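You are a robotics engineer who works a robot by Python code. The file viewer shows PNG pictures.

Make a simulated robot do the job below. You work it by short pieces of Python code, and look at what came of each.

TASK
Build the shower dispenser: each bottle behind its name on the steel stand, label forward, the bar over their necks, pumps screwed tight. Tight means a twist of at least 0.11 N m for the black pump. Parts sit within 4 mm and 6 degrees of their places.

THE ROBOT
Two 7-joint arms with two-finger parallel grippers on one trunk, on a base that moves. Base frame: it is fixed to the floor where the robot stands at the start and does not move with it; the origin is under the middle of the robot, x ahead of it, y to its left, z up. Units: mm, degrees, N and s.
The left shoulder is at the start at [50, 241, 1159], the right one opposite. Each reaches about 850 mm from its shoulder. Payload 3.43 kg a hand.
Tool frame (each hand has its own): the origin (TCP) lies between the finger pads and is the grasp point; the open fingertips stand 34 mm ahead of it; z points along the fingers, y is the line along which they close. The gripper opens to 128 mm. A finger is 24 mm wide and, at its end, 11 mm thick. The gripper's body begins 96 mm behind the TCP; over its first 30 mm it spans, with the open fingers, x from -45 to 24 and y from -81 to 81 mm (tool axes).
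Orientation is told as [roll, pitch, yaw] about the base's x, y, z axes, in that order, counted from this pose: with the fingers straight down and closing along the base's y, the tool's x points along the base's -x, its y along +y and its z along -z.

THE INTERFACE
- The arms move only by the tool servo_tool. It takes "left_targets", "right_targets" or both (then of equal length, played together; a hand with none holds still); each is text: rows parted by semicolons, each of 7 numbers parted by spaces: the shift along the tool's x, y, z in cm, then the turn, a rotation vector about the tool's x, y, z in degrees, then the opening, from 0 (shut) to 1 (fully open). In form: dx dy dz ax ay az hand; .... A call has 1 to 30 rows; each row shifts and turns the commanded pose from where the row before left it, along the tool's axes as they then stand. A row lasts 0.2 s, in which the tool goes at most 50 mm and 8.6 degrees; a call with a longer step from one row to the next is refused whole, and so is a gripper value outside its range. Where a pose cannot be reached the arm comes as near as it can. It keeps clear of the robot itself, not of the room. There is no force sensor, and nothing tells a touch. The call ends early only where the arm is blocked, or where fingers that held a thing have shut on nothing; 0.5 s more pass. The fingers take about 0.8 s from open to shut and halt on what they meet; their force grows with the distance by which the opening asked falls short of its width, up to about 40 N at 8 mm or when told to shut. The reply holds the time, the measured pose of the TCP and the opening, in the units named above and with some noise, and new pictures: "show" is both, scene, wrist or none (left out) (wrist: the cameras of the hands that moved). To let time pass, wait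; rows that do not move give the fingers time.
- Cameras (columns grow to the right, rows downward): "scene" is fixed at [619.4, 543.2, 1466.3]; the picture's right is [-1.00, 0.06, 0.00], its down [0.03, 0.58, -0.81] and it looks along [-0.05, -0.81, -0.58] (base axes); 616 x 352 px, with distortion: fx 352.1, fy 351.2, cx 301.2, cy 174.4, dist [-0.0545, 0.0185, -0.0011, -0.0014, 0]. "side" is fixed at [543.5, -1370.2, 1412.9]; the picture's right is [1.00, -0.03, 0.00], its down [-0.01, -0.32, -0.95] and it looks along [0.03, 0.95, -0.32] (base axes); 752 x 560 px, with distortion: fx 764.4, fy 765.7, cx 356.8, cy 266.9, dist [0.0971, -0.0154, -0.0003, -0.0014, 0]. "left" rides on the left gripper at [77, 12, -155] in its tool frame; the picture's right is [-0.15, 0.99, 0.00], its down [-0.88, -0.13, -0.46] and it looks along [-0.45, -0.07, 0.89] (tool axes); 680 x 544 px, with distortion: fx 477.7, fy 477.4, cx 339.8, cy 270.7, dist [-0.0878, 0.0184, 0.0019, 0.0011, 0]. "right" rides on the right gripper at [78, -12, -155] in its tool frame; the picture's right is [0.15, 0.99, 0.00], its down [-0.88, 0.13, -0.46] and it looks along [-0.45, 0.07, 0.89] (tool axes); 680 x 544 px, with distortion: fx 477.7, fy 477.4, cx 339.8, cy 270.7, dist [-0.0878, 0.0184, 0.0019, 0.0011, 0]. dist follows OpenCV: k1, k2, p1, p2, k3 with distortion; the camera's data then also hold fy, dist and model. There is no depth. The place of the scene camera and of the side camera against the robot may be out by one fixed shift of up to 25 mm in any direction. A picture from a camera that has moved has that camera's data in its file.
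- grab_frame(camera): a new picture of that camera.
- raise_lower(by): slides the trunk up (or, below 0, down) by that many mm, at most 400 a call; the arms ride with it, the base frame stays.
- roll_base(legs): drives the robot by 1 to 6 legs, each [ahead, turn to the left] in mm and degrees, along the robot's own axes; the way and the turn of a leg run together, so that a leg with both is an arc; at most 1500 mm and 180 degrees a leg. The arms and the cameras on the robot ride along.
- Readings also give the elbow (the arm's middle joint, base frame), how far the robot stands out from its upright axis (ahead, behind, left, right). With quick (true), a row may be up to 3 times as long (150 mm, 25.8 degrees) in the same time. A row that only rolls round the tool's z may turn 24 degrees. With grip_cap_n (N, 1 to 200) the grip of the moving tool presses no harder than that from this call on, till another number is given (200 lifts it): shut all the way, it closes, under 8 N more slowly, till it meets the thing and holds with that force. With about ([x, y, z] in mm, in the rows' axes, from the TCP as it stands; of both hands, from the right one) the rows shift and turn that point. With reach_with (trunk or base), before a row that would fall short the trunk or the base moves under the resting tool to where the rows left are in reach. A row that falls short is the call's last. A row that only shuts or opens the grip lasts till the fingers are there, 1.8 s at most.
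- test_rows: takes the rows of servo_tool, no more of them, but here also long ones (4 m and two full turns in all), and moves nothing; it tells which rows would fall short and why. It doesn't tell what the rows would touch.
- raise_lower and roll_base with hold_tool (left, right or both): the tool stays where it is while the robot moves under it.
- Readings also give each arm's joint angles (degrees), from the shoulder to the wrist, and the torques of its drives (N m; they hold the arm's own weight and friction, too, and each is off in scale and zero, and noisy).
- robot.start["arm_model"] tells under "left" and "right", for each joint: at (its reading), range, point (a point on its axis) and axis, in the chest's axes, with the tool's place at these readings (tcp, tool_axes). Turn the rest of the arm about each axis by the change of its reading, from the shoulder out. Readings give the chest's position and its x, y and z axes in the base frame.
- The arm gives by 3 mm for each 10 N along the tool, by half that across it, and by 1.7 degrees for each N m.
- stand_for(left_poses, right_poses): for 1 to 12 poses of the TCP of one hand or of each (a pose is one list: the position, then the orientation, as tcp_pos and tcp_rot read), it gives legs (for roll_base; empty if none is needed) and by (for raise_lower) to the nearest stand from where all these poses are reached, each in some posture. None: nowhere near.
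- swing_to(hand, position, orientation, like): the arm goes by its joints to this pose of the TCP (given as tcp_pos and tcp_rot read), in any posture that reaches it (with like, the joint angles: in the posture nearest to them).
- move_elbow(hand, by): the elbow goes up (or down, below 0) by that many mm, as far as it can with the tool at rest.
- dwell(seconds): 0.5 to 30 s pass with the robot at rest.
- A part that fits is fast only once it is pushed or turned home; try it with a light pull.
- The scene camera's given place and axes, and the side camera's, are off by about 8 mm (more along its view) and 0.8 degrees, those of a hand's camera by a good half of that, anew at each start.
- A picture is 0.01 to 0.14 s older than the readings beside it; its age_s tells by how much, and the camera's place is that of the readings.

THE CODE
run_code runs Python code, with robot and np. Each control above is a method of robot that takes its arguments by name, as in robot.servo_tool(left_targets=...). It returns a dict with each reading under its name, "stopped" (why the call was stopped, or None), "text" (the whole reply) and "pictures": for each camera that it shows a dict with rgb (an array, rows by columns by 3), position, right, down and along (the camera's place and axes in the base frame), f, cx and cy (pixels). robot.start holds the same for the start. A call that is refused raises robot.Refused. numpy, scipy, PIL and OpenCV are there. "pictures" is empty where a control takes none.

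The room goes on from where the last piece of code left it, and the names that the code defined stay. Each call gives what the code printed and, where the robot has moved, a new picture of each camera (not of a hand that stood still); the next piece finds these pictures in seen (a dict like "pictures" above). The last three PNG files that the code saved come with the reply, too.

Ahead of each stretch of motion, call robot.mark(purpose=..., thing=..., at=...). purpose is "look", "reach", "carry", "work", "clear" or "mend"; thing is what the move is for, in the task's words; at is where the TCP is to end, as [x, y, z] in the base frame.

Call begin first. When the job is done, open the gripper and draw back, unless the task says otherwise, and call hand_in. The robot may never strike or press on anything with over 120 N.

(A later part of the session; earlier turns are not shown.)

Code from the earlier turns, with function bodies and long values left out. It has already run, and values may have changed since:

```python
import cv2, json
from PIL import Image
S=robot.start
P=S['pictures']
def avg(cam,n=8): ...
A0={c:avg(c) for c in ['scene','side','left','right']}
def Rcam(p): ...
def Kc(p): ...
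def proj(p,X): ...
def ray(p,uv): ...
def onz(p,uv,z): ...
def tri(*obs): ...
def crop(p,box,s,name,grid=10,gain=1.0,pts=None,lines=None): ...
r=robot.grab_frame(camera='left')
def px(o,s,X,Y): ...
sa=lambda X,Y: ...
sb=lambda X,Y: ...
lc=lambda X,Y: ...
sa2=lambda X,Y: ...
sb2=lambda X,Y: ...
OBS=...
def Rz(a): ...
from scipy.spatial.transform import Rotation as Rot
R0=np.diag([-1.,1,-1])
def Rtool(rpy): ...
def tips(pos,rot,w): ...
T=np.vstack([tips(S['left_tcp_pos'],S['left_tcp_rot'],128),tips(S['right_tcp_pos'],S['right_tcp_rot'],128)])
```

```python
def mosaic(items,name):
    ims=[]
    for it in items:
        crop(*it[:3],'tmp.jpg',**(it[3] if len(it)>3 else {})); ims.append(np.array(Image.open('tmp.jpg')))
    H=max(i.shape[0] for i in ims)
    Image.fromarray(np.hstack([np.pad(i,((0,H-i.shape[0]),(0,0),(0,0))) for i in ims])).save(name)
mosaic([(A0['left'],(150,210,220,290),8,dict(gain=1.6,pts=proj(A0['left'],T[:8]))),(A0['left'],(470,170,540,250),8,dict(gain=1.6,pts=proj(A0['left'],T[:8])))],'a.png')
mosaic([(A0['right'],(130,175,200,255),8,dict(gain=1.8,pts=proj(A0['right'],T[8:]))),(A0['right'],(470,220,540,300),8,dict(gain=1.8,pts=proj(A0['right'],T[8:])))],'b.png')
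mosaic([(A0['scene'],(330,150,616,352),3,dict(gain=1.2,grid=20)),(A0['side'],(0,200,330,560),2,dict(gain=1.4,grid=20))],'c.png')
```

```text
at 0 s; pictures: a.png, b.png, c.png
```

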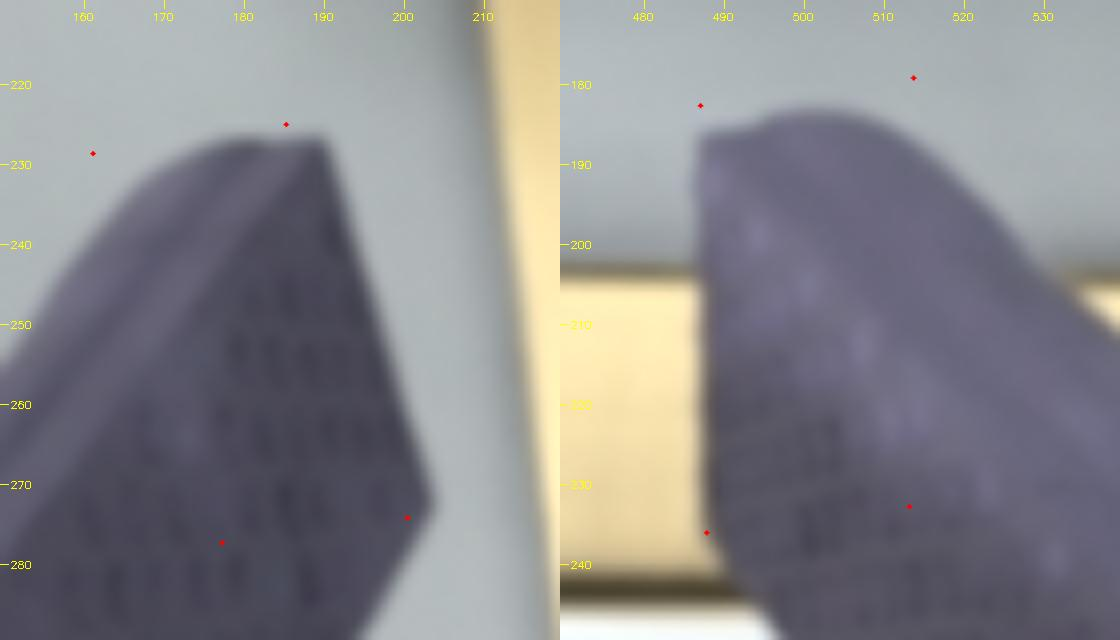

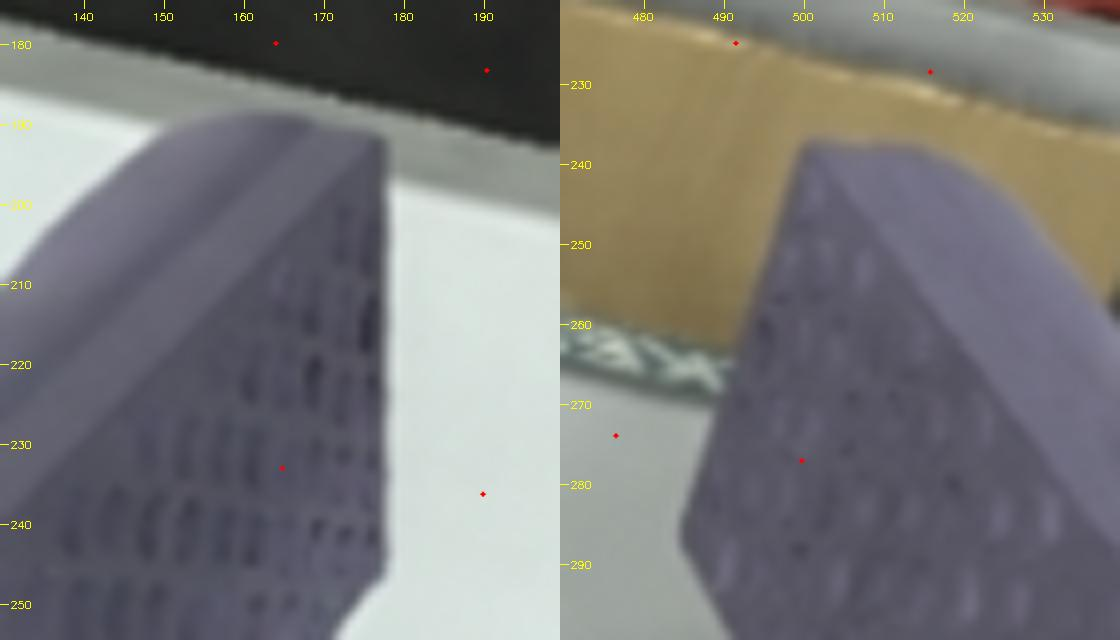

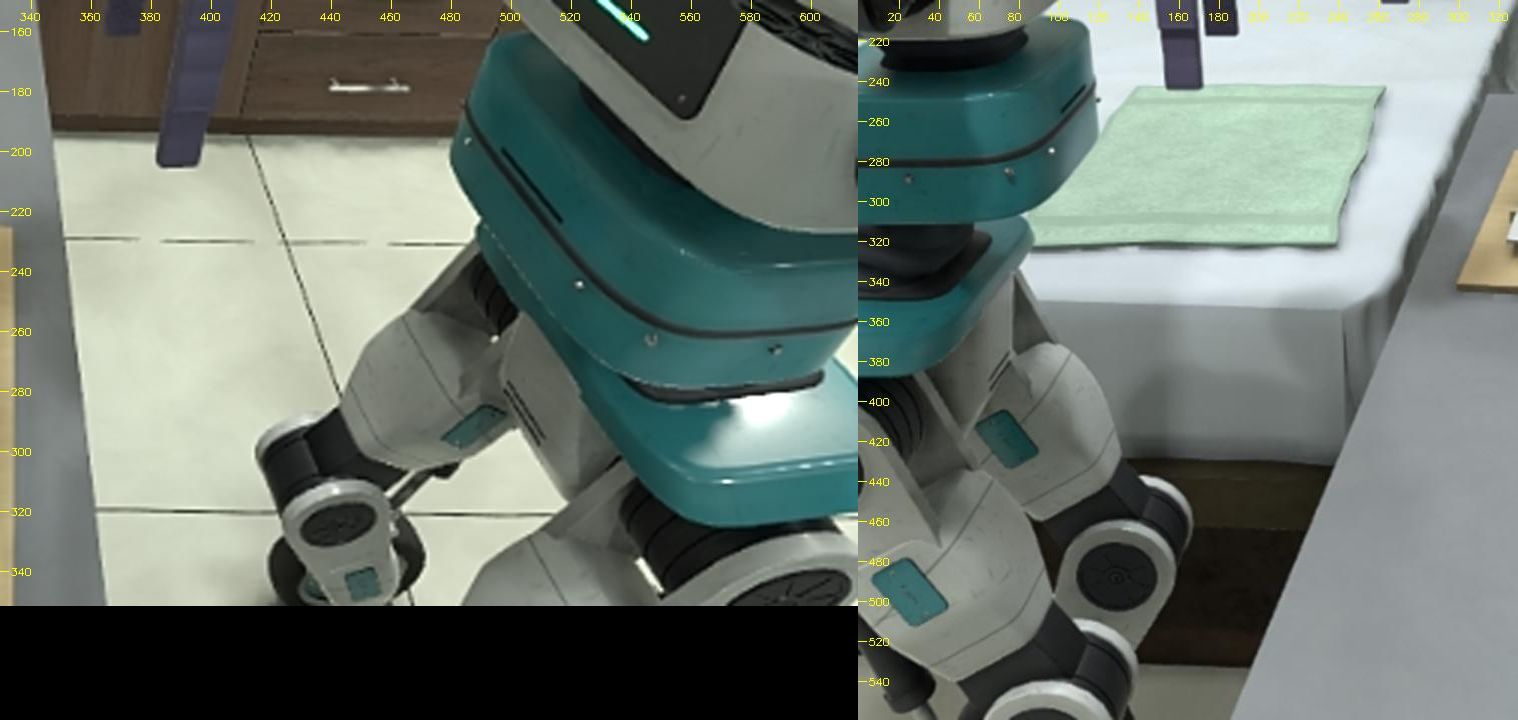

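```python
from scipy.optimize import least_squares
CAMS=['scene','side','left','right']
COR={c:np.zeros(6) for c in CAMS}
def cor(p,c,v=None):
    v=COR[c] if v is None else v
    R=Rcam(p); q=dict(p); q['position']=np.array(p['position'])+R@v[:3]
    R2=R@Rot.from_rotvec(np.radians(v[3:])).as_matrix()
    q['right'],q['down'],q['along']=R2.T; return q
# nominal camera mounts
def mount(c):
    s=1 if c=='left' else -1
    return None
for c in ['left','right']:
    R=Rtool(S[c+'_tcp_rot']); print(c,R.T@(A0[c]['position']-S[c+'_tcp_pos']),'\n',(R.T@Rcam(A0[c])).T.round(4))
    print(R.T@(P[c]['position']-S[c+'_tcp_pos']),'\n',(R.T@Rcam(P[c])).T.round(4))
for i in range(4):
    r=robot.grab_frame(camera='right'); print(r.keys(), r['pictures']['right']['position'],r['pictures']['right']['along'])
```

```text
left [  75.63655226   12.90394409 -155.24268159] 
 [[-0.1463  0.9892  0.0027]
 [-0.8822 -0.1292 -0.4528]
 [-0.4476 -0.0686  0.8916]]
[  75.63655226   12.90394409 -155.24268159] 
 [[-0.1463  0.9892  0.0027]
 [-0.8822 -0.1292 -0.4528]
 [-0.4476 -0.0686  0.8916]]
right [  77.09071226  -10.96594188 -155.46568818] 
 [[ 1.440e-01  9.896e-01  9.000e-04]
 [-8.801e-01  1.285e-01 -4.571e-01]
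 [-4.524e-01  6.500e-02  8.894e-01]]
[  77.09071226  -10.96594188 -155.46568818] 
 [[ 1.440e-01  9.896e-01  9.000e-04]
 [-8.801e-01  1.285e-01 -4.571e-01]
 [-4.524e-01  6.500e-02  8.894e-01]]
dict_keys(['stopped', 'text', 'taken', 'pictures']) [ 245.2 -311.1 1295.3] [ 0.4507  0.0658 -0.8902]
dict_keys(['stopped', 'text', 'taken', 'pictures']) [ 245.2 -311.1 1295.3] [ 0.4507  0.0658 -0.8902]
dict_keys(['stopped', 'text', 'taken', 'pictures']) [ 245.2 -311.1 1295.3] [ 0.4507  0.0658 -0.8902]
dict_keys(['stopped', 'text', 'taken', 'pictures']) [ 245.2 -311.1 1295.3] [ 0.4507  0.0658 -0.8902]
at 0 s; pictures: none, as the robot has not moved
```

```python
def mount(c):
    s=1 if c=='left' else -1
    a=np.radians(8.37); t=np.radians(27.10)
    right=np.array([-s*np.sin(a),np.cos(a),0]); along=np.array([-np.sin(t)*np.cos(a),-s*np.sin(t)*np.sin(a),np.cos(t)])
    down=np.cross(along,right)
    return np.array([77.5,s*11.5,-155.2]),np.array([right,down,along]).T
def tool_from_cam(p,c):
    t,M=mount(c); R=Rcam(p)@M.T; return np.array(p['position'])-R@t,R
def rpy(R): return Rot.from_matrix(R@R0).as_euler('xyz',degrees=True)
TL=tool_from_cam(A0['left'],'left'); TR=tool_from_cam(A0['right'],'right')
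print(TL[0],rpy(TL[1]),TR[0],rpy(TR[1]))
W=lambda T_,v:T_[0]+T_[1]@np.array(v,float)
VIEWS={'scene':('scene',A0['scene']),'side':('side',A0['side']),'left':('left',A0['left']),'right':('right',A0['right'])}
hw=11.5
KNOWN=[('left',W(TL,[hw,-64,34]),(190.3,226.3),.8),('left',W(TL,[-hw,-64,34]),(203.8,273.3),.8),('left',W(TL,[hw,64,34]),(486.7,186.0),.8),('left',W(TL,[-hw,64,34]),(487.3,235.8),.8),
('right',W(TR,[hw,-64,34]),(177.8,191.3),.8),('right',W(TR,[-hw,-64,34]),(177.9,246.2),.8),('right',W(TR,[hw,64,34]),(499.8,236.7),.8),('right',W(TR,[-hw,64,34]),(484.5,286.8),.8)]
f1=lambda X,Y:px((350,110),9,X,Y); f2=lambda X,Y:px((130,130),7,X,Y)
KNOWN+=[('scene',W(TL,[0,-64,34]),f1(187,466),.6),('scene',W(TL,[0,73,33]),f1(355,862),.8),
('side',W(TR,[0,64,34]),f2(364,615),.6),('side',W(TR,[0,-72,33.5]),f2(232,803),.8),('side',W(TL,[0,-72,33.5]),f2(969,502),.8),('side',W(TL,[-12,64,34]),f2(1050,379),.8)]
SIG={}
def ba(extra=None,verbose=True):
    keys=[k for k in OBS if len(OBS[k])>=2]
    X0=[tri(*[(cor(VIEWS[v][1],VIEWS[v][0]),uv) for v,uv in OBS[k].items()])[0] for k in keys]
    x0=np.concatenate([COR[c] for c in CAMS]+X0)
    def res(x,lab=None):
        C={c:x[6*i:6*i+6] for i,c in enumerate(CAMS)}; X=dict(zip(keys,x[24:].reshape(-1,3)))
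        V={v:cor(p,c,C[c]) for v,(c,p) in VIEWS.items()}
        r=[]
        for v in V:
            ks=[k for k in keys if v in OBS[k]]
            if ks:
                e=proj(V[v],[X[k] for k in ks])-np.array([OBS[k][v] for k in ks])
                sg=np.array([SIG.get((k,v),0.5 if VIEWS[v][0] in('scene','side') else 0.8) for k in ks])[:,None]
                r.append((e/sg).ravel())
                if lab is not None: lab+=[(v,k,ee.round(1)) for k,ee in zip(ks,e)]
        for v,Xk,uv,s in KNOWN:
            e=proj(V[v],Xk)[0]-uv; r.append(e/s)
            if lab is not None: lab.append((v,'known',e.round(1)))
        for c in CAMS:
            r.append(C[c]/(np.array([15,15,20,.8,.8,.8]) if c in('scene','side') else np.array([4,4,8,.45,.45,.45])))
        if extra: r.append(np.array(extra(X)))
        return np.concatenate(r)
    s=least_squares(res,x0,loss='soft_l1',f_scale=2)
    for i,c in enumerate(CAMS): COR[c]=s.x[6*i:6*i+6]
    sd=np.sqrt(np.diag(np.linalg.inv(s.jac.T@s.jac)))
    X=dict(zip(keys,s.x[24:].reshape(-1,3)))
    if verbose:
        lab=[];res(s.x,lab)
        for i,c in enumerate(CAMS): print(c,COR[c].round(2),sd[6*i:6*i+6].round(2))
        for i,k in enumerate(keys): print(k,X[k].round(1),sd[24+3*i:27+3*i].round(1))
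        print('cost',s.cost,[l for l in lab if np.abs(l[2]).max()>1.0])
    return X
def ex(X):
    r=[]
    for g in (['nO','nG','nB'],['h0','h1','h2','h3','h4'],['bmm','bpm','bpp','bmp'],['p0','p1','p2'],['rmm','rmp'],['postp','postm'],['smp','smm']):
        z=np.array([X[k][2] for k in g]); r+=list((z-z.mean())/0.3)
    return r
X=ba(ex)
```

```text
[ 441.72215883    8.70197564 1122.91092072] [-0.02862605 -0.00381139  0.05877317] [ 322.71210794 -299.69230508 1140.09923447] [-0.03808461 -0.00505952  0.00802686]
scene [ -7.61 -20.72   3.19   0.06   0.76   0.5 ] [2.83 2.59 4.3  0.19 0.21 0.19]
side [ 0.21 -1.66 -2.54 -0.45  0.36 -0.23] [4.42 2.65 7.28 0.12 0.16 0.14]
left [ 0.8   1.38 -2.87  0.15 -0.14 -0.16] [1.15 0.78 0.57 0.2  0.28 0.13]
right [ 6.300e-01 -4.590e+00  1.346e+01 -1.000e-02  6.000e-02 -1.000e-01] [0.87 0.6  0.49 0.16 0.22 0.13]
nO [ 681.6 -115.   990.3] [1.9 2.  1.1]
nG [738.9  67.7 990.3] [2.  2.  1.1]
nB [646.6 107.5 990.4] [1.6 1.9 1.1]
h0 [556.6 -60.7 868.4] [1.3 1.3 1.5]
h1 [562.4 -21.5 868.3] [1.3 1.3 1.5]
h2 [572.   43.  868.3] [1.3 1.4 1.5]
h3 [581.5 107.9 868.4] [1.3 1.6 1.5]
h4 [587.4 146.8 868.4] [1.4 1.7 1.5]
bmm [ 493.  -125.5  848. ] [1.1 1.3 1.7]
bpm [ 885.  -182.3  848. ] [3.1 2.2 1.7]
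bpp [936.7 168.5 848.1] [3.2 2.6 1.7]
bmp [544.6 227.5 848.1] [1.4 2.3 1.7]
p0 [812.1 -91.8 989.4] [2.6 2.2 1.3]
p1 [827.3   6.  989.4] [2.5 2.2 1.3]
p2 [842.1 102.3 989.3] [2.6 2.3 1.3]
rmm [ 785.1 -134.2  942.1] [2.5 2.4 1.6]
rmp [826.7 148.  941.8] [2.5 2.4 1.6]
postp [ 778.9 -380.6  979.2] [2.9 2.9 1.5]
postm [ 760.9 -591.1  979.1] [3.3 3.3 1.6]
smp [ 736.  -369.3  848.8] [2.6 1.9 2. ]
smm [ 716.5 -600.5  848.7] [3.1 2.9 2. ]
cost 19.210733581112237 [('side', 'rmp', array([ 0.4, -2.3]))]
at 0 s; pictures: none, as the robot has not moved
```

```python
C0={c:cor(A0[c],c) for c in CAMS}
zt=843
print('cart',[onz(C0['side'],uv,zt).round() for uv in [(314.5,247),(510,251),(186,559),(630,555)]])
print('cart',[onz(C0['scene'],uv,zt).round() for uv in [(338.5,123),(217,121),(364.5,351),(108,351)]])
print('cart L',[onz(C0['left'],uv,zt).round() for uv in [(0,166),(340,150),(679,140)]])
print('cart R',[onz(C0['right'],uv,zt).round() for uv in [(0,155),(340,238),(679,318)]])
print('floor R',[onz(C0['right'],uv,0).round() for uv in [(165,76),(595,200),(660,30),(617,112)]])
print('floor L',[onz(C0['left'],uv,0).round() for uv in [(45,100),(474,78),(479,0)]])
print('bed L z300',[onz(C0['left'],uv,300).round() for uv in [(486,79),(679,78),(490,0)]])
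# knees
print('knee R', tri((C0['scene'],(415,301)),(C0['side'],(135,555))))
print('knee R via right cam', tri((C0['scene'],(415,301)),(C0['right'],(640,32))))
def ony(p,uv,y):
    d=ray(p,uv); o=np.array(p['position']); return o+d*(y-o[1])/d[1]
def onx(p,uv,x):
    d=ray(p,uv); o=np.array(p['position']); return o+d*(x-o[0])/d[0]
for y in(100,150,200,250): print(y,ony(C0['side'],(167,462),y).round(),ony(C0['side'],(139,535),-y).round(),ony(C0['side'],(120,265),y).round())
for y in(0,100,200,300,400,500,600): print('shelf',y,ony(C0['side'],(521,142),y).round(),ony(C0['side'],(420,140),y).round())
crop(A0['side'],(0,0,752,560),2,'a.png',grid=50,gain=1.3)
```

```text
cart [array([512., 451., 843.]), array([993., 408., 843.]), array([ 389., -672.,  843.]), array([ 873., -678.,  843.])]
cart [array([ 387., -702.,  843.]), array([ 867., -755.,  843.]), array([484., 207., 843.]), array([959., 175., 843.])]
cart L [array([ 424., -323.,  843.]), array([462.,   5., 843.]), array([492., 323., 843.])]
cart R [array([ 393., -619.,  843.]), array([ 433., -283.,  843.]), array([471., 112., 843.])]
floor R [array([ 409., -738.,    0.]), array([561., 476.,   0.]), array([104., 479.,   0.]), array([316., 444.,   0.])]
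floor L [array([ 393., -780.,    0.]), array([512., 338.,   0.]), array([332., 357.,   0.])]
bed L z300 [array([482., 287., 300.]), array([524., 678., 300.]), array([342., 299., 300.])]
knee R (array([ 183.4, -157.3,  435.8]), array([0.4, 0.4]))
knee R via right cam (array([236.7,  12.6, 688. ]), array([51.1, 51.1]))
100 [192. 100. 465.] [ 177. -100.  435.] [132. 100. 918.]
150 [181. 150. 432.] [ 192. -150.  473.] [118. 150. 901.]
200 [169. 200. 400.] [ 206. -200.  512.] [104. 200. 884.]
250 [157. 250. 368.] [ 221. -250.  550.] [ 90. 250. 867.]
shelf 0 [ 894.   -0. 1180.] [ 712.    0. 1184.]
shelf 100 [ 920.  100. 1163.] [ 724.  100. 1168.]
shelf 200 [ 945.  200. 1146.] [ 736.  200. 1151.]
shelf 300 [ 971.  300. 1129.] [ 748.  300. 1134.]
shelf 400 [ 997.  400. 1111.] [ 761.  400. 1117.]
shelf 500 [1022.  500. 1094.] [ 773.  500. 1100.]
shelf 600 [1048.  600. 1077.] [ 785.  600. 1083.]
at 0 s; pictures: a.png
```

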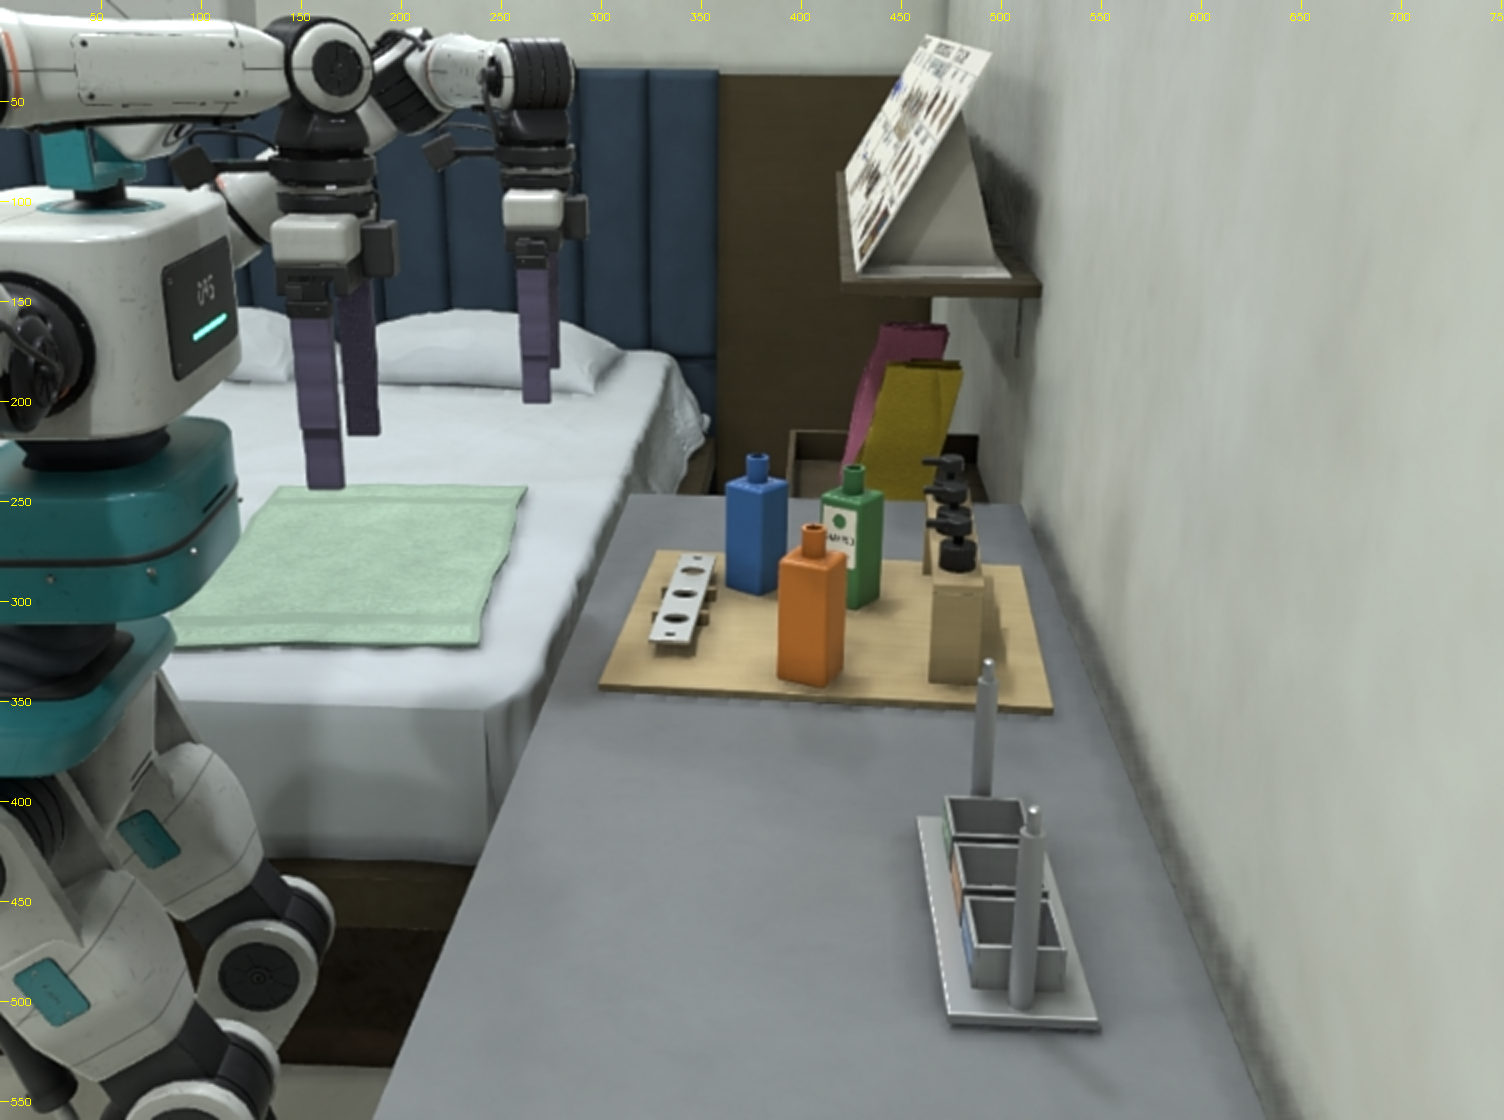

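```python
poses=[[842,102,975,0,0,0],[842,102,1090,0,0,0],[812,-92,975,0,0,0],[739,68,970,0,0,0],[647,107,970,0,0,0],[572,43,890,0,0,0],[764,-551,970,0,0,0],[764,-551,1120,0,0,0],[775,-421,970,0,0,0]]
for kw in [dict(right_poses=poses),dict(left_poses=poses),dict(right_poses=poses[2:]),dict(left_poses=poses[:6],right_poses=poses[6:])]:
    try:
        r=robot.stand_for(**kw); print(r['text'])
    except Exception as e: print(e)
print('knee L', tri((C0['side'],(167,462)),(C0['right'],(625,32))))
for z in(0,100,200,430): print(z,[onz(C0['scene'],uv,z).round() for uv in [(420,340),(471,335),(445,322),(415,301),(432,288),(443,324)]],[onz(C0['right'],uv,z).round() for uv in [(478,5),(575,15),(660,15)]])
for y in (50,100,150): print([ony(C0['side'],uv,y).round() for uv in [(129,488)]],[ony(C0['scene'],uv,-y).round() for uv in [(443,324)]])
mosaic([(A0['scene'],(400,260,500,352),7,dict(gain=1.2)),(A0['right'],(430,0,680,120),3,dict(gain=1.4,grid=20))],'c.png')
```

```text
legs: None
by: None
legs: None
by: None
legs: [[0.0, -26.6], [167.7, 0.0], [0.0, 56.6]]
by: 0.0
legs: None
by: None
knee L (array([171.7, 160.7, 424. ]), array([6.1, 6.1]))
0 [array([  41., -246.,    0.]), array([-196., -248.,   -0.]), array([-104., -321.,    0.]), array([  -2., -443.,    0.]), array([-113., -510.,    0.]), array([ -91., -312.,    0.])] [array([134.,   8.,   0.]), array([113., 251.,   0.]), array([ 71., 465.,   0.])]
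100 [array([  81., -194.,  100.]), array([-141., -195.,  100.]), array([ -55., -263.,  100.]), array([  41., -378.,  100.]), array([ -63., -439.,  100.]), array([ -42., -255.,  100.])] [array([143., -16., 100.]), array([123., 207., 100.]), array([ 85., 405., 100.])]
200 [array([ 120., -141.,  200.]), array([ -85., -143.,  200.]), array([  -5., -206.,  200.]), array([  83., -312.,  200.]), array([ -13., -369.,  200.]), array([   6., -198.,  200.])] [array([151., -41., 200.]), array([134., 164., 200.]), array([ 99., 344., 200.])]
430 [array([211., -21., 430.]), array([ 43., -22., 430.]), array([108., -74., 430.]), array([ 180., -161.,  430.]), array([ 102., -208.,  430.]), array([117., -68., 430.])] [array([172., -98., 430.]), array([158.,  63., 430.]), array([130., 205., 430.])]
[array([122.,  50., 437.])] [array([133., -50., 462.])]
[array([107., 100., 402.])] [array([  90., -100.,  374.])]
[array([ 92., 150., 368.])] [array([  47., -150.,  285.])]
at 0 s; pictures: scene, side, c.png
```

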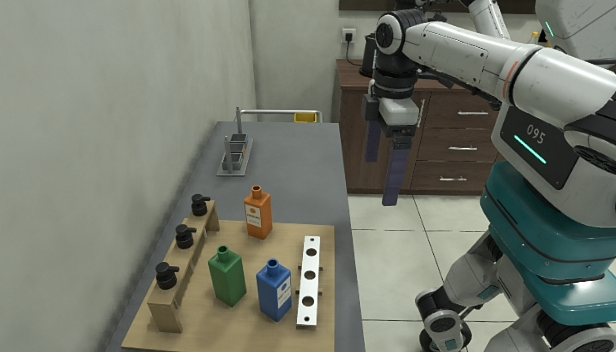

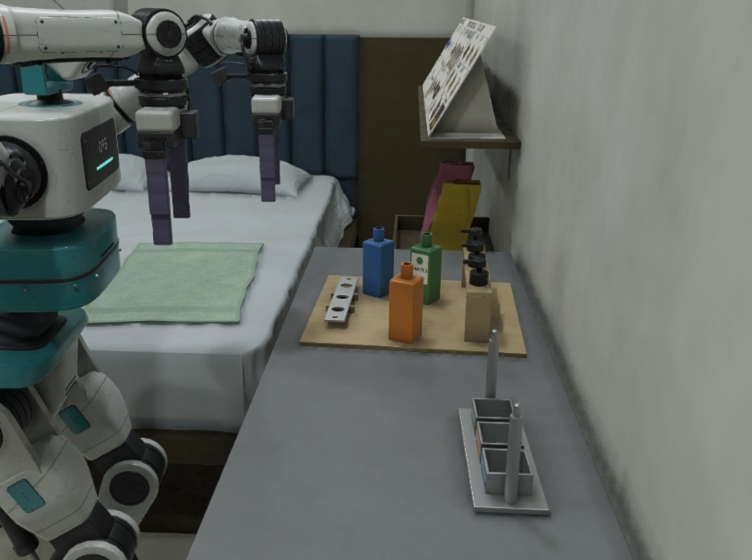

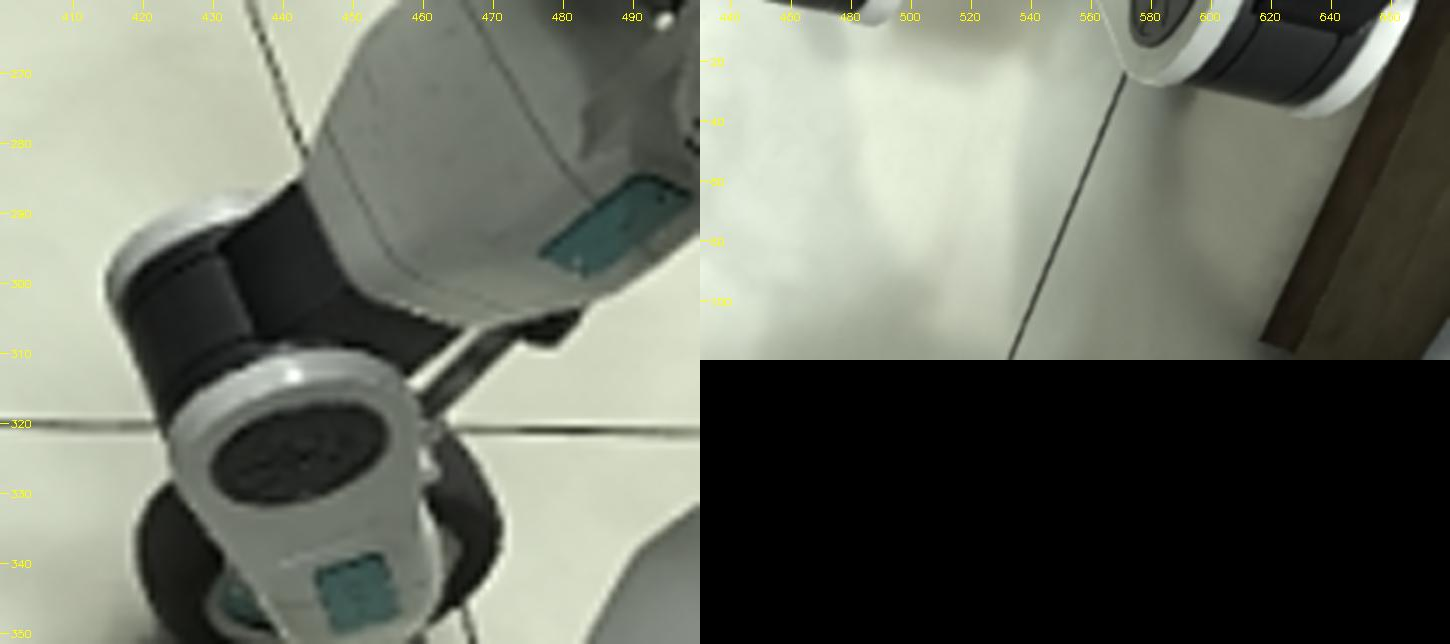

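```python
mosaic([(A0['left'],(440,0,680,150),3,dict(gain=2.0,grid=20)),(A0['right'],(540,0,680,260),4,dict(gain=2.2,grid=20))],'a.png')
crop(A0['side'],(60,260,320,560),4,'b.png',grid=20,gain=2.5)
```

```text
at 0 s; pictures: a.png, b.png
```

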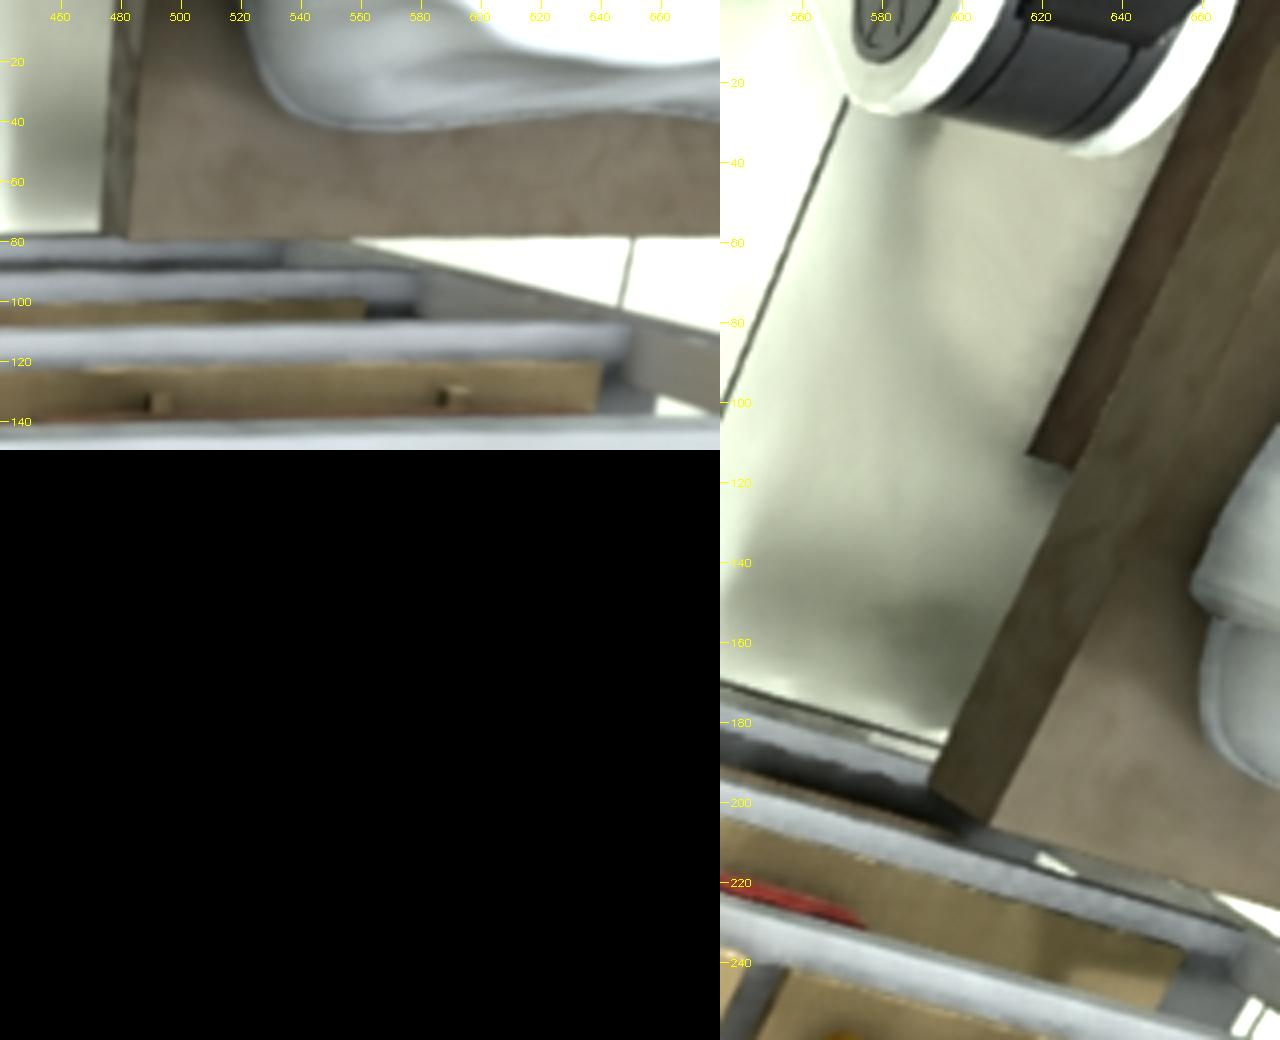

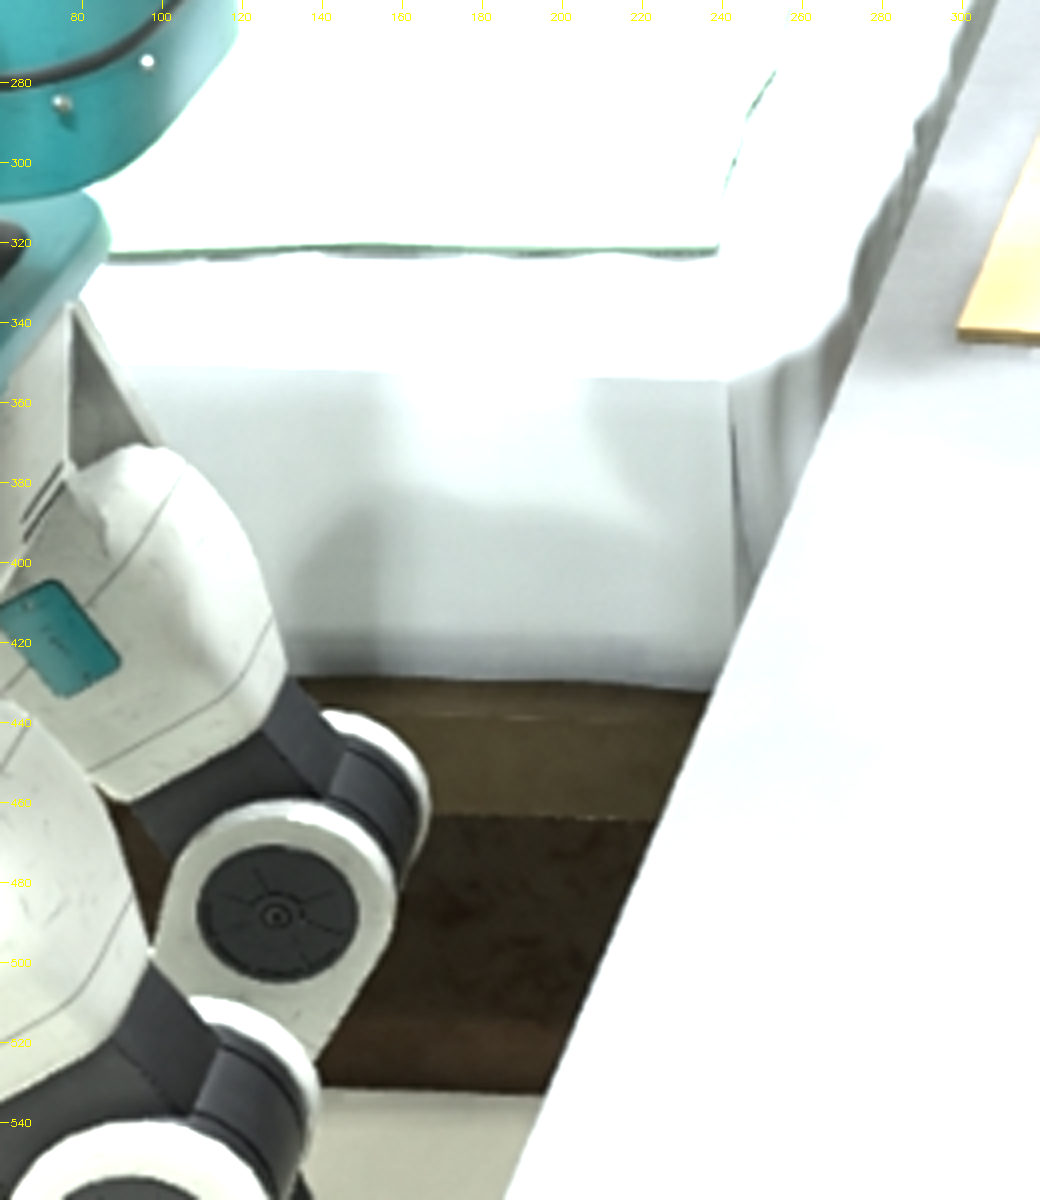

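```python
print(tri((C0['left'],(483,79)),(C0['right'],(607.5,206))),tri((C0['left'],(474,77)),(C0['right'],(592,196))))
AM=S['arm_model']
def fk(q,h='right',allp=False):
    m=AM[h]; R=np.eye(3); t=np.zeros(3); pts=[]
    for i in range(7):
        p=np.array(m['point'][i]); a=np.array(m['axis'][i]); a=a/np.linalg.norm(a)
        pts.append(R@p+t)
        Ri=Rot.from_rotvec(a*np.radians(q[i]-m['at'][i])).as_matrix()
        t=t+R@(p-Ri@p); R=R@Ri
    out=(R@np.array(m['tcp'])+t, R@np.array(m['tool_axes']).T)
    return out+(pts,) if allp else out
def ik(pos,R,base,q0,h='right'):
    Rb=Rz(base[2]); p=Rb.T@(np.array(pos)-[base[0],base[1],base[3]]); Rr=Rb.T@R
    lo,hi=np.array(AM[h]['range']).T
    def f(q):
        a,B=fk(q,h); return np.r_[a-p,300*Rot.from_matrix(B@Rr.T).as_rotvec(),0.01*(q-q0)]
    s=least_squares(f,np.clip(q0,lo+.1,hi-.1),bounds=(lo,hi)); return s.x,np.linalg.norm(s.fun[:6])
base=(146,-60,45,1225)
q=np.array(AM['right']['at'])
for pos,yaw in [((586,-44,1206),45),((739,68,1050),-35),((739,68,960),-35),((775,-200,1120),-60),((775,-421,1120),-95),((775,-421,960),-95),((700,-200,1120),-150),((682,-115,960),-205),((770,-486,1120),-95),((647,107,960),-130),((764,-551,1120),-95),((764,-551,960),-95),((572,43,895),-98),((812,-92,980),-98),((842,102,980),-98),((842,102,1100),-98),((764,-551,1120),-60),((764,-551,1010),-60),((775,-421,1010),-60)]:
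    q,e=ik(pos,Rtool([0,0,yaw]),base,q); el=Rz(base[2])@fk(q,allp=True)[2][3]+[base[0],base[1],base[3]]
    print(pos,yaw,q.round(),round(e,1),el.round())
def circ(c,r,z,n=24): 
    a=np.linspace(0,2*np.pi,n+1); return np.c_[c[0]+r*np.cos(a),c[1]+r*np.sin(a),np.full(n+1,z)]
def box(c,yaw,a,b,z0,z1):
    cs=[(np.r_[c[:2],0]+Rz(yaw)@[sx*a/2,sy*b/2,0]) for sx,sy in[(1,1),(-1,1),(-1,-1),(1,-1),(1,1)]]
    cs=np.array(cs); L=[cs+[0,0,z0],cs+[0,0,z1]]
    return L+[np.array([k+[0,0,z0],k+[0,0,z1]]) for k in cs[:4]]
def bottle(c,yaw,z0=848,a=44,b=44): return box(c,yaw,a,b,z0,z0+116)+[circ(c,11,z0+142),circ(c,11,z0+116)]
L=bottle(X['nO'],65)+bottle(X['nG'],-128)+bottle(X['nB'],138)
crop(A0['scene'],(195,180,345,330),7,'a.png',gain=1.2,lines=[proj(C0['scene'],l) for l in L])
crop(A0['side'],(345,215,465,355),8,'b.png',gain=1.3,lines=[proj(C0['side'],l) for l in L])
crop(A0['left'],(200,270,600,410),3,'c.png',grid=20,lines=[proj(C0['left'],l) for l in L])
```

```text
(array([467.7, 251.4, 414.1]), array([0.2, 0.2])) (array([469.6, 252.7, 347.3]), array([0.6, 0.6]))
(586, -44, 1206) 45 [  -3.  129.   29.  117.  -45.   90. -141.] 0.0 [ 538. -340. 1427.]
(739, 68, 1050) -35 [-43. 147.  23.  86. -44.  64. -81.] 0.0 [ 604. -173. 1405.]
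(739, 68, 960) -35 [-54. 147.  22.  87. -49.  53. -79.] 0.0 [ 625. -152. 1366.]
(775, -200, 1120) -60 [ -2. 138. -24.  95. -40.  69. -91.] 0.0 [ 520. -329. 1449.]
(775, -421, 1120) -95 [ 13. 136. -58.  79. -36.  72. -90.] 0.0 [ 487. -383. 1432.]
(775, -421, 960) -95 [ 10. 122. -65.  84. -40.  51. -87.] 0.0 [ 533. -400. 1373.]
(700, -200, 1120) -150 [  9. 147. -31. 113. -37.  63.   2.] 0.0 [ 462. -336. 1479.]
(682, -115, 960) -205 [-25. 147. -19. 120. -41.  30.  74.] 0.0 [ 565. -229. 1449.]
(770, -486, 1120) -95 [ 27. 129. -61.  69. -48.  81. -94.] 0.0 [ 477. -427. 1390.]
(647, 107, 960) -130 [-56. 147.  36. 100. -63.  55.  40.] 0.0 [ 627. -145. 1359.]
(764, -551, 1120) -95 [ -66.   72.  108.   57. -122.  115. -101.] 33.3 [ 510. -461. 1198.]
(764, -551, 960) -95 [ -55.   62.   80.   61. -115.  101.  -98.] 0.0 [ 479. -468. 1149.]
(572, 43, 895) -98 [  28.   39.  -33.  120. -127.  115.   12.] 0.0 [ 577. -234. 1015.]
(812, -92, 980) -98 [  40.   60.  -19.   87. -116.  111.  -30.] 0.0 [ 622. -302. 1115.]
(842, 102, 980) -98 [  70.   29.  -37.   48. -133.  106.  -33.] 0.0 [ 639. -108. 1144.]
(842, 102, 1100) -98 [  86.   29.  -44.   42. -128.  115.  -34.] 0.0 [ 646.  -94. 1220.]
(764, -551, 1120) -60 [  90.  109.  -59.   55. -109.  115. -134.] 0.0 [ 502. -467. 1235.]
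(764, -551, 1010) -60 [ 100.  116.  -87.   61. -100.   98. -130.] 0.0 [ 475. -480. 1205.]
(775, -421, 1010) -60 [ 101.  114.  -91.   84.  -96.   99. -105.] 0.0 [ 483. -476. 1203.]
at 0 s; pictures: a.png, b.png, c.png
```

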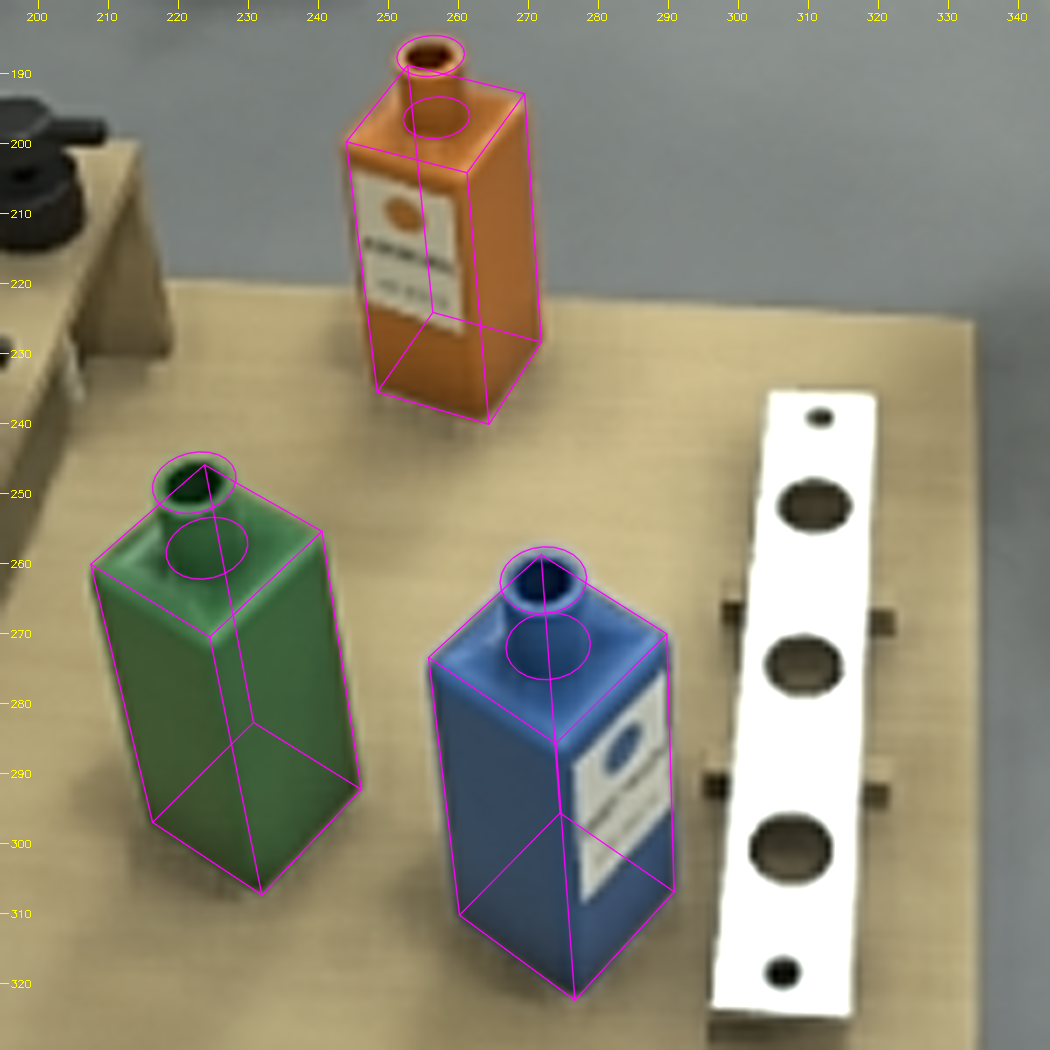

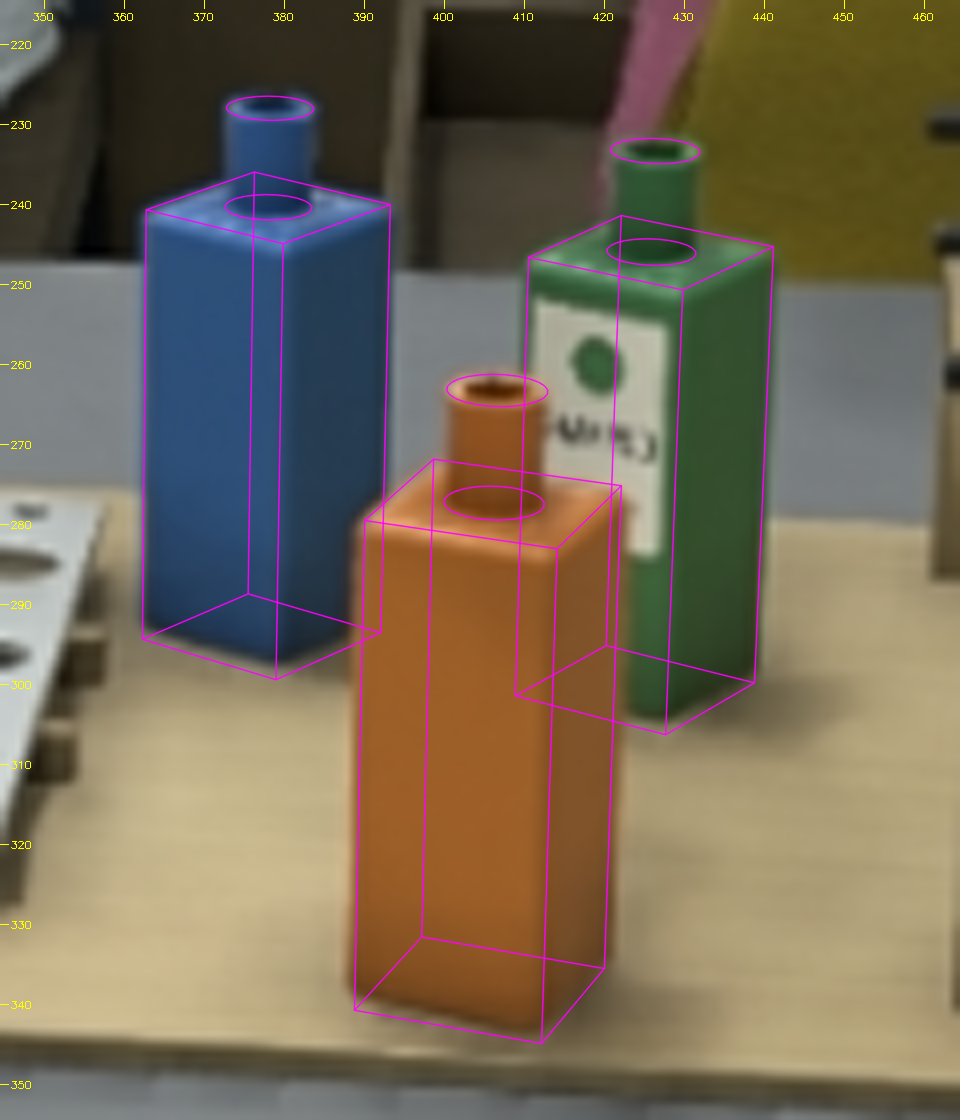

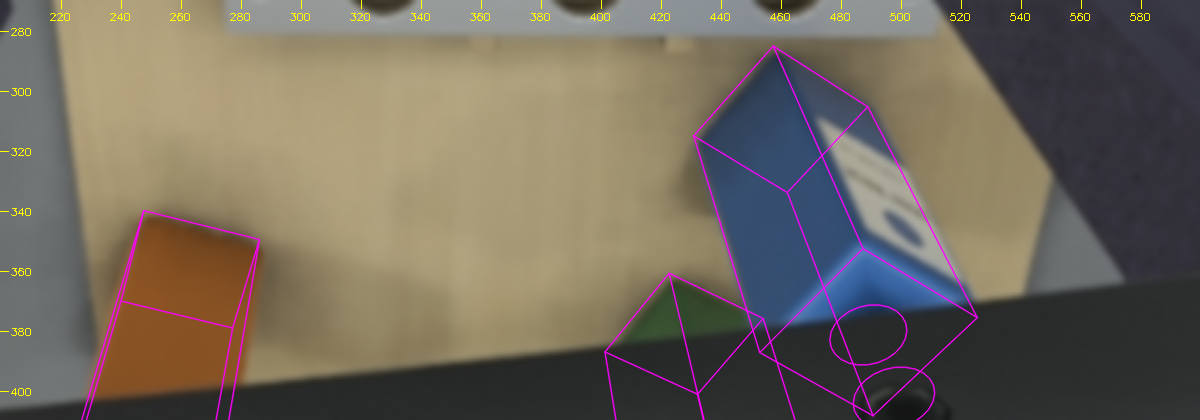

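```python
q=np.array(AM['right']['at']); prev=np.array([586,-44,1206,45.])
for w in [(647,107,960,-130),(647,107,1120,-130),(764,-551,1120,-95),(764,-551,960,-95),(764,-551,1100,-95),(682,-115,960,-205),(775,-421,1120,-95),(572,43,1050,-98),(572,43,895,-98),(842,102,1100,-98),(842,102,980,-98),(764,-551,1120,-60)]:
    w=np.array(w,float); em=0
    for t in np.linspace(0,1,9)[1:]:
        v=prev+(w-prev)*t; q,e=ik(v[:3],Rtool([0,0,v[3]]),base,q); em=max(em,e)
    prev=w; print(w,q.round(),round(em,1))
robot.mark(purpose='reach',thing='blue bottle',at=[647,107,965])
r=robot.raise_lower(by=60); print(r['text'])
r=robot.roll_base(legs=[[0,-22.3],[158,0]]); print(r['text'])
```

```text
[ 647.  107.  960. -130.] [-56. 147.  36. 100. -63.  55.  40.] 0.0
[ 647.  107. 1120. -130.] [-41. 145.  43.  95. -51.  76.  33.] 0.0
[ 764. -551. 1120.  -95.] [ 49. 120. -60.  55. -71.  95. -99.] 0.0
[ 764. -551.  960.  -95.] [ 62. 115. -92.  61. -66.  73. -98.] 0.0
[ 764. -551. 1100.  -95.] [ 51. 120. -65.  57. -70.  92. -98.] 0.0
[ 682. -115.  960. -205.] [ 33.  89. -38. 120. -93.  86. 100.] 0.0
[ 775. -421. 1120.  -95.] [ 52. 119. -52.  79. -74.  96. -73.] 0.0
[ 572.   43. 1050.  -98.] [ 68.  51. -52. 122. -91. 115.  30.] 0.0
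[572.  43. 895. -98.] [  51.   53.  -63.  120. -112.   96.   23.] 0.0
[ 842.  102. 1100.  -98.] [  91.   32.  -61.   42. -112.  110.  -31.] 0.0
[842. 102. 980. -98.] [  78.   35.  -62.   48. -112.   99.  -28.] 0.0
[ 764. -551. 1120.  -60.] [  66.  115.  -58.   55.  -88.  104. -132.] 0.0
time: 1.3
left_tcp_pos: [441.1, 8.5, 1181.3]
left_tcp_rot: [0.1, -0.1, 0.1]
left_gripper_width: 127.7
left_joint angles: [126.8, 9.8, -104.0, 79.2, -53.3, 91.1, -114.7]
left_joint torques: [12.8, 1.91, 4.92, -3.11, 0.07, 0.12, -0.06]
left_elbow: [299.4, 274.5, 1400.6]
right_tcp_pos: [323.8, -301.3, 1199.2]
right_tcp_rot: [0.0, 0.1, 0.1]
right_gripper_width: 128.1
right_joint angles: [-3.4, 128.9, 28.9, 117.1, -45.1, 90.2, -141.4]
right_joint torques: [5.07, 6.23, 3.57, -3.3, 0.06, 0.12, -0.16]
right_elbow: [79.1, -478.8, 1421.6]
trunk travel left (down, up): [-390.0, 11.0]
robot x, y, heading: [0.2, 2.1, 0.0]
stands out: [486.0, 280.0, 340.0, 551.0]
chest position: [-0.5, -1.4, 1219.2]
chest axes: [[1.0, 0.0, -0.0002], [0.0, 1.0, 0.0001], [0.0002, -0.0001, 1.0]]
time: 4.2
left_tcp_pos: [556.9, -214.8, 1182.4]
left_tcp_rot: [-0.1, 0.1, -21.7]
left_gripper_width: 127.7
left_joint angles: [126.8, 9.8, -103.8, 79.1, -53.3, 91.1, -114.7]
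left_joint torques: [12.18, 1.87, 4.81, -3.27, 0.02, 0.15, -0.06]
left_elbow: [523.2, 84.6, 1401.4]
right_tcp_pos: [332.8, -457.6, 1198.0]
right_tcp_rot: [0.0, 0.1, -21.9]
right_gripper_width: 128.1
right_joint angles: [-3.4, 129.0, 28.9, 117.0, -45.1, 90.1, -141.4]
right_joint torques: [4.54, 5.65, 3.34, -3.27, 0.01, 0.04, -0.14]
right_elbow: [40.6, -530.0, 1420.6]
trunk travel left (down, up): [-390.0, 11.0]
robot x, y, heading: [146.6, -58.4, -22.0]
stands out: [486.0, 280.0, 340.0, 551.0]
chest position: [145.0, -58.2, 1219.7]
chest axes: [[0.9278, -0.373, -0.0008], [0.373, 0.9278, 0.0], [0.0007, -0.0003, 1.0]]
at 4 s; pictures: scene, right, left, side
```

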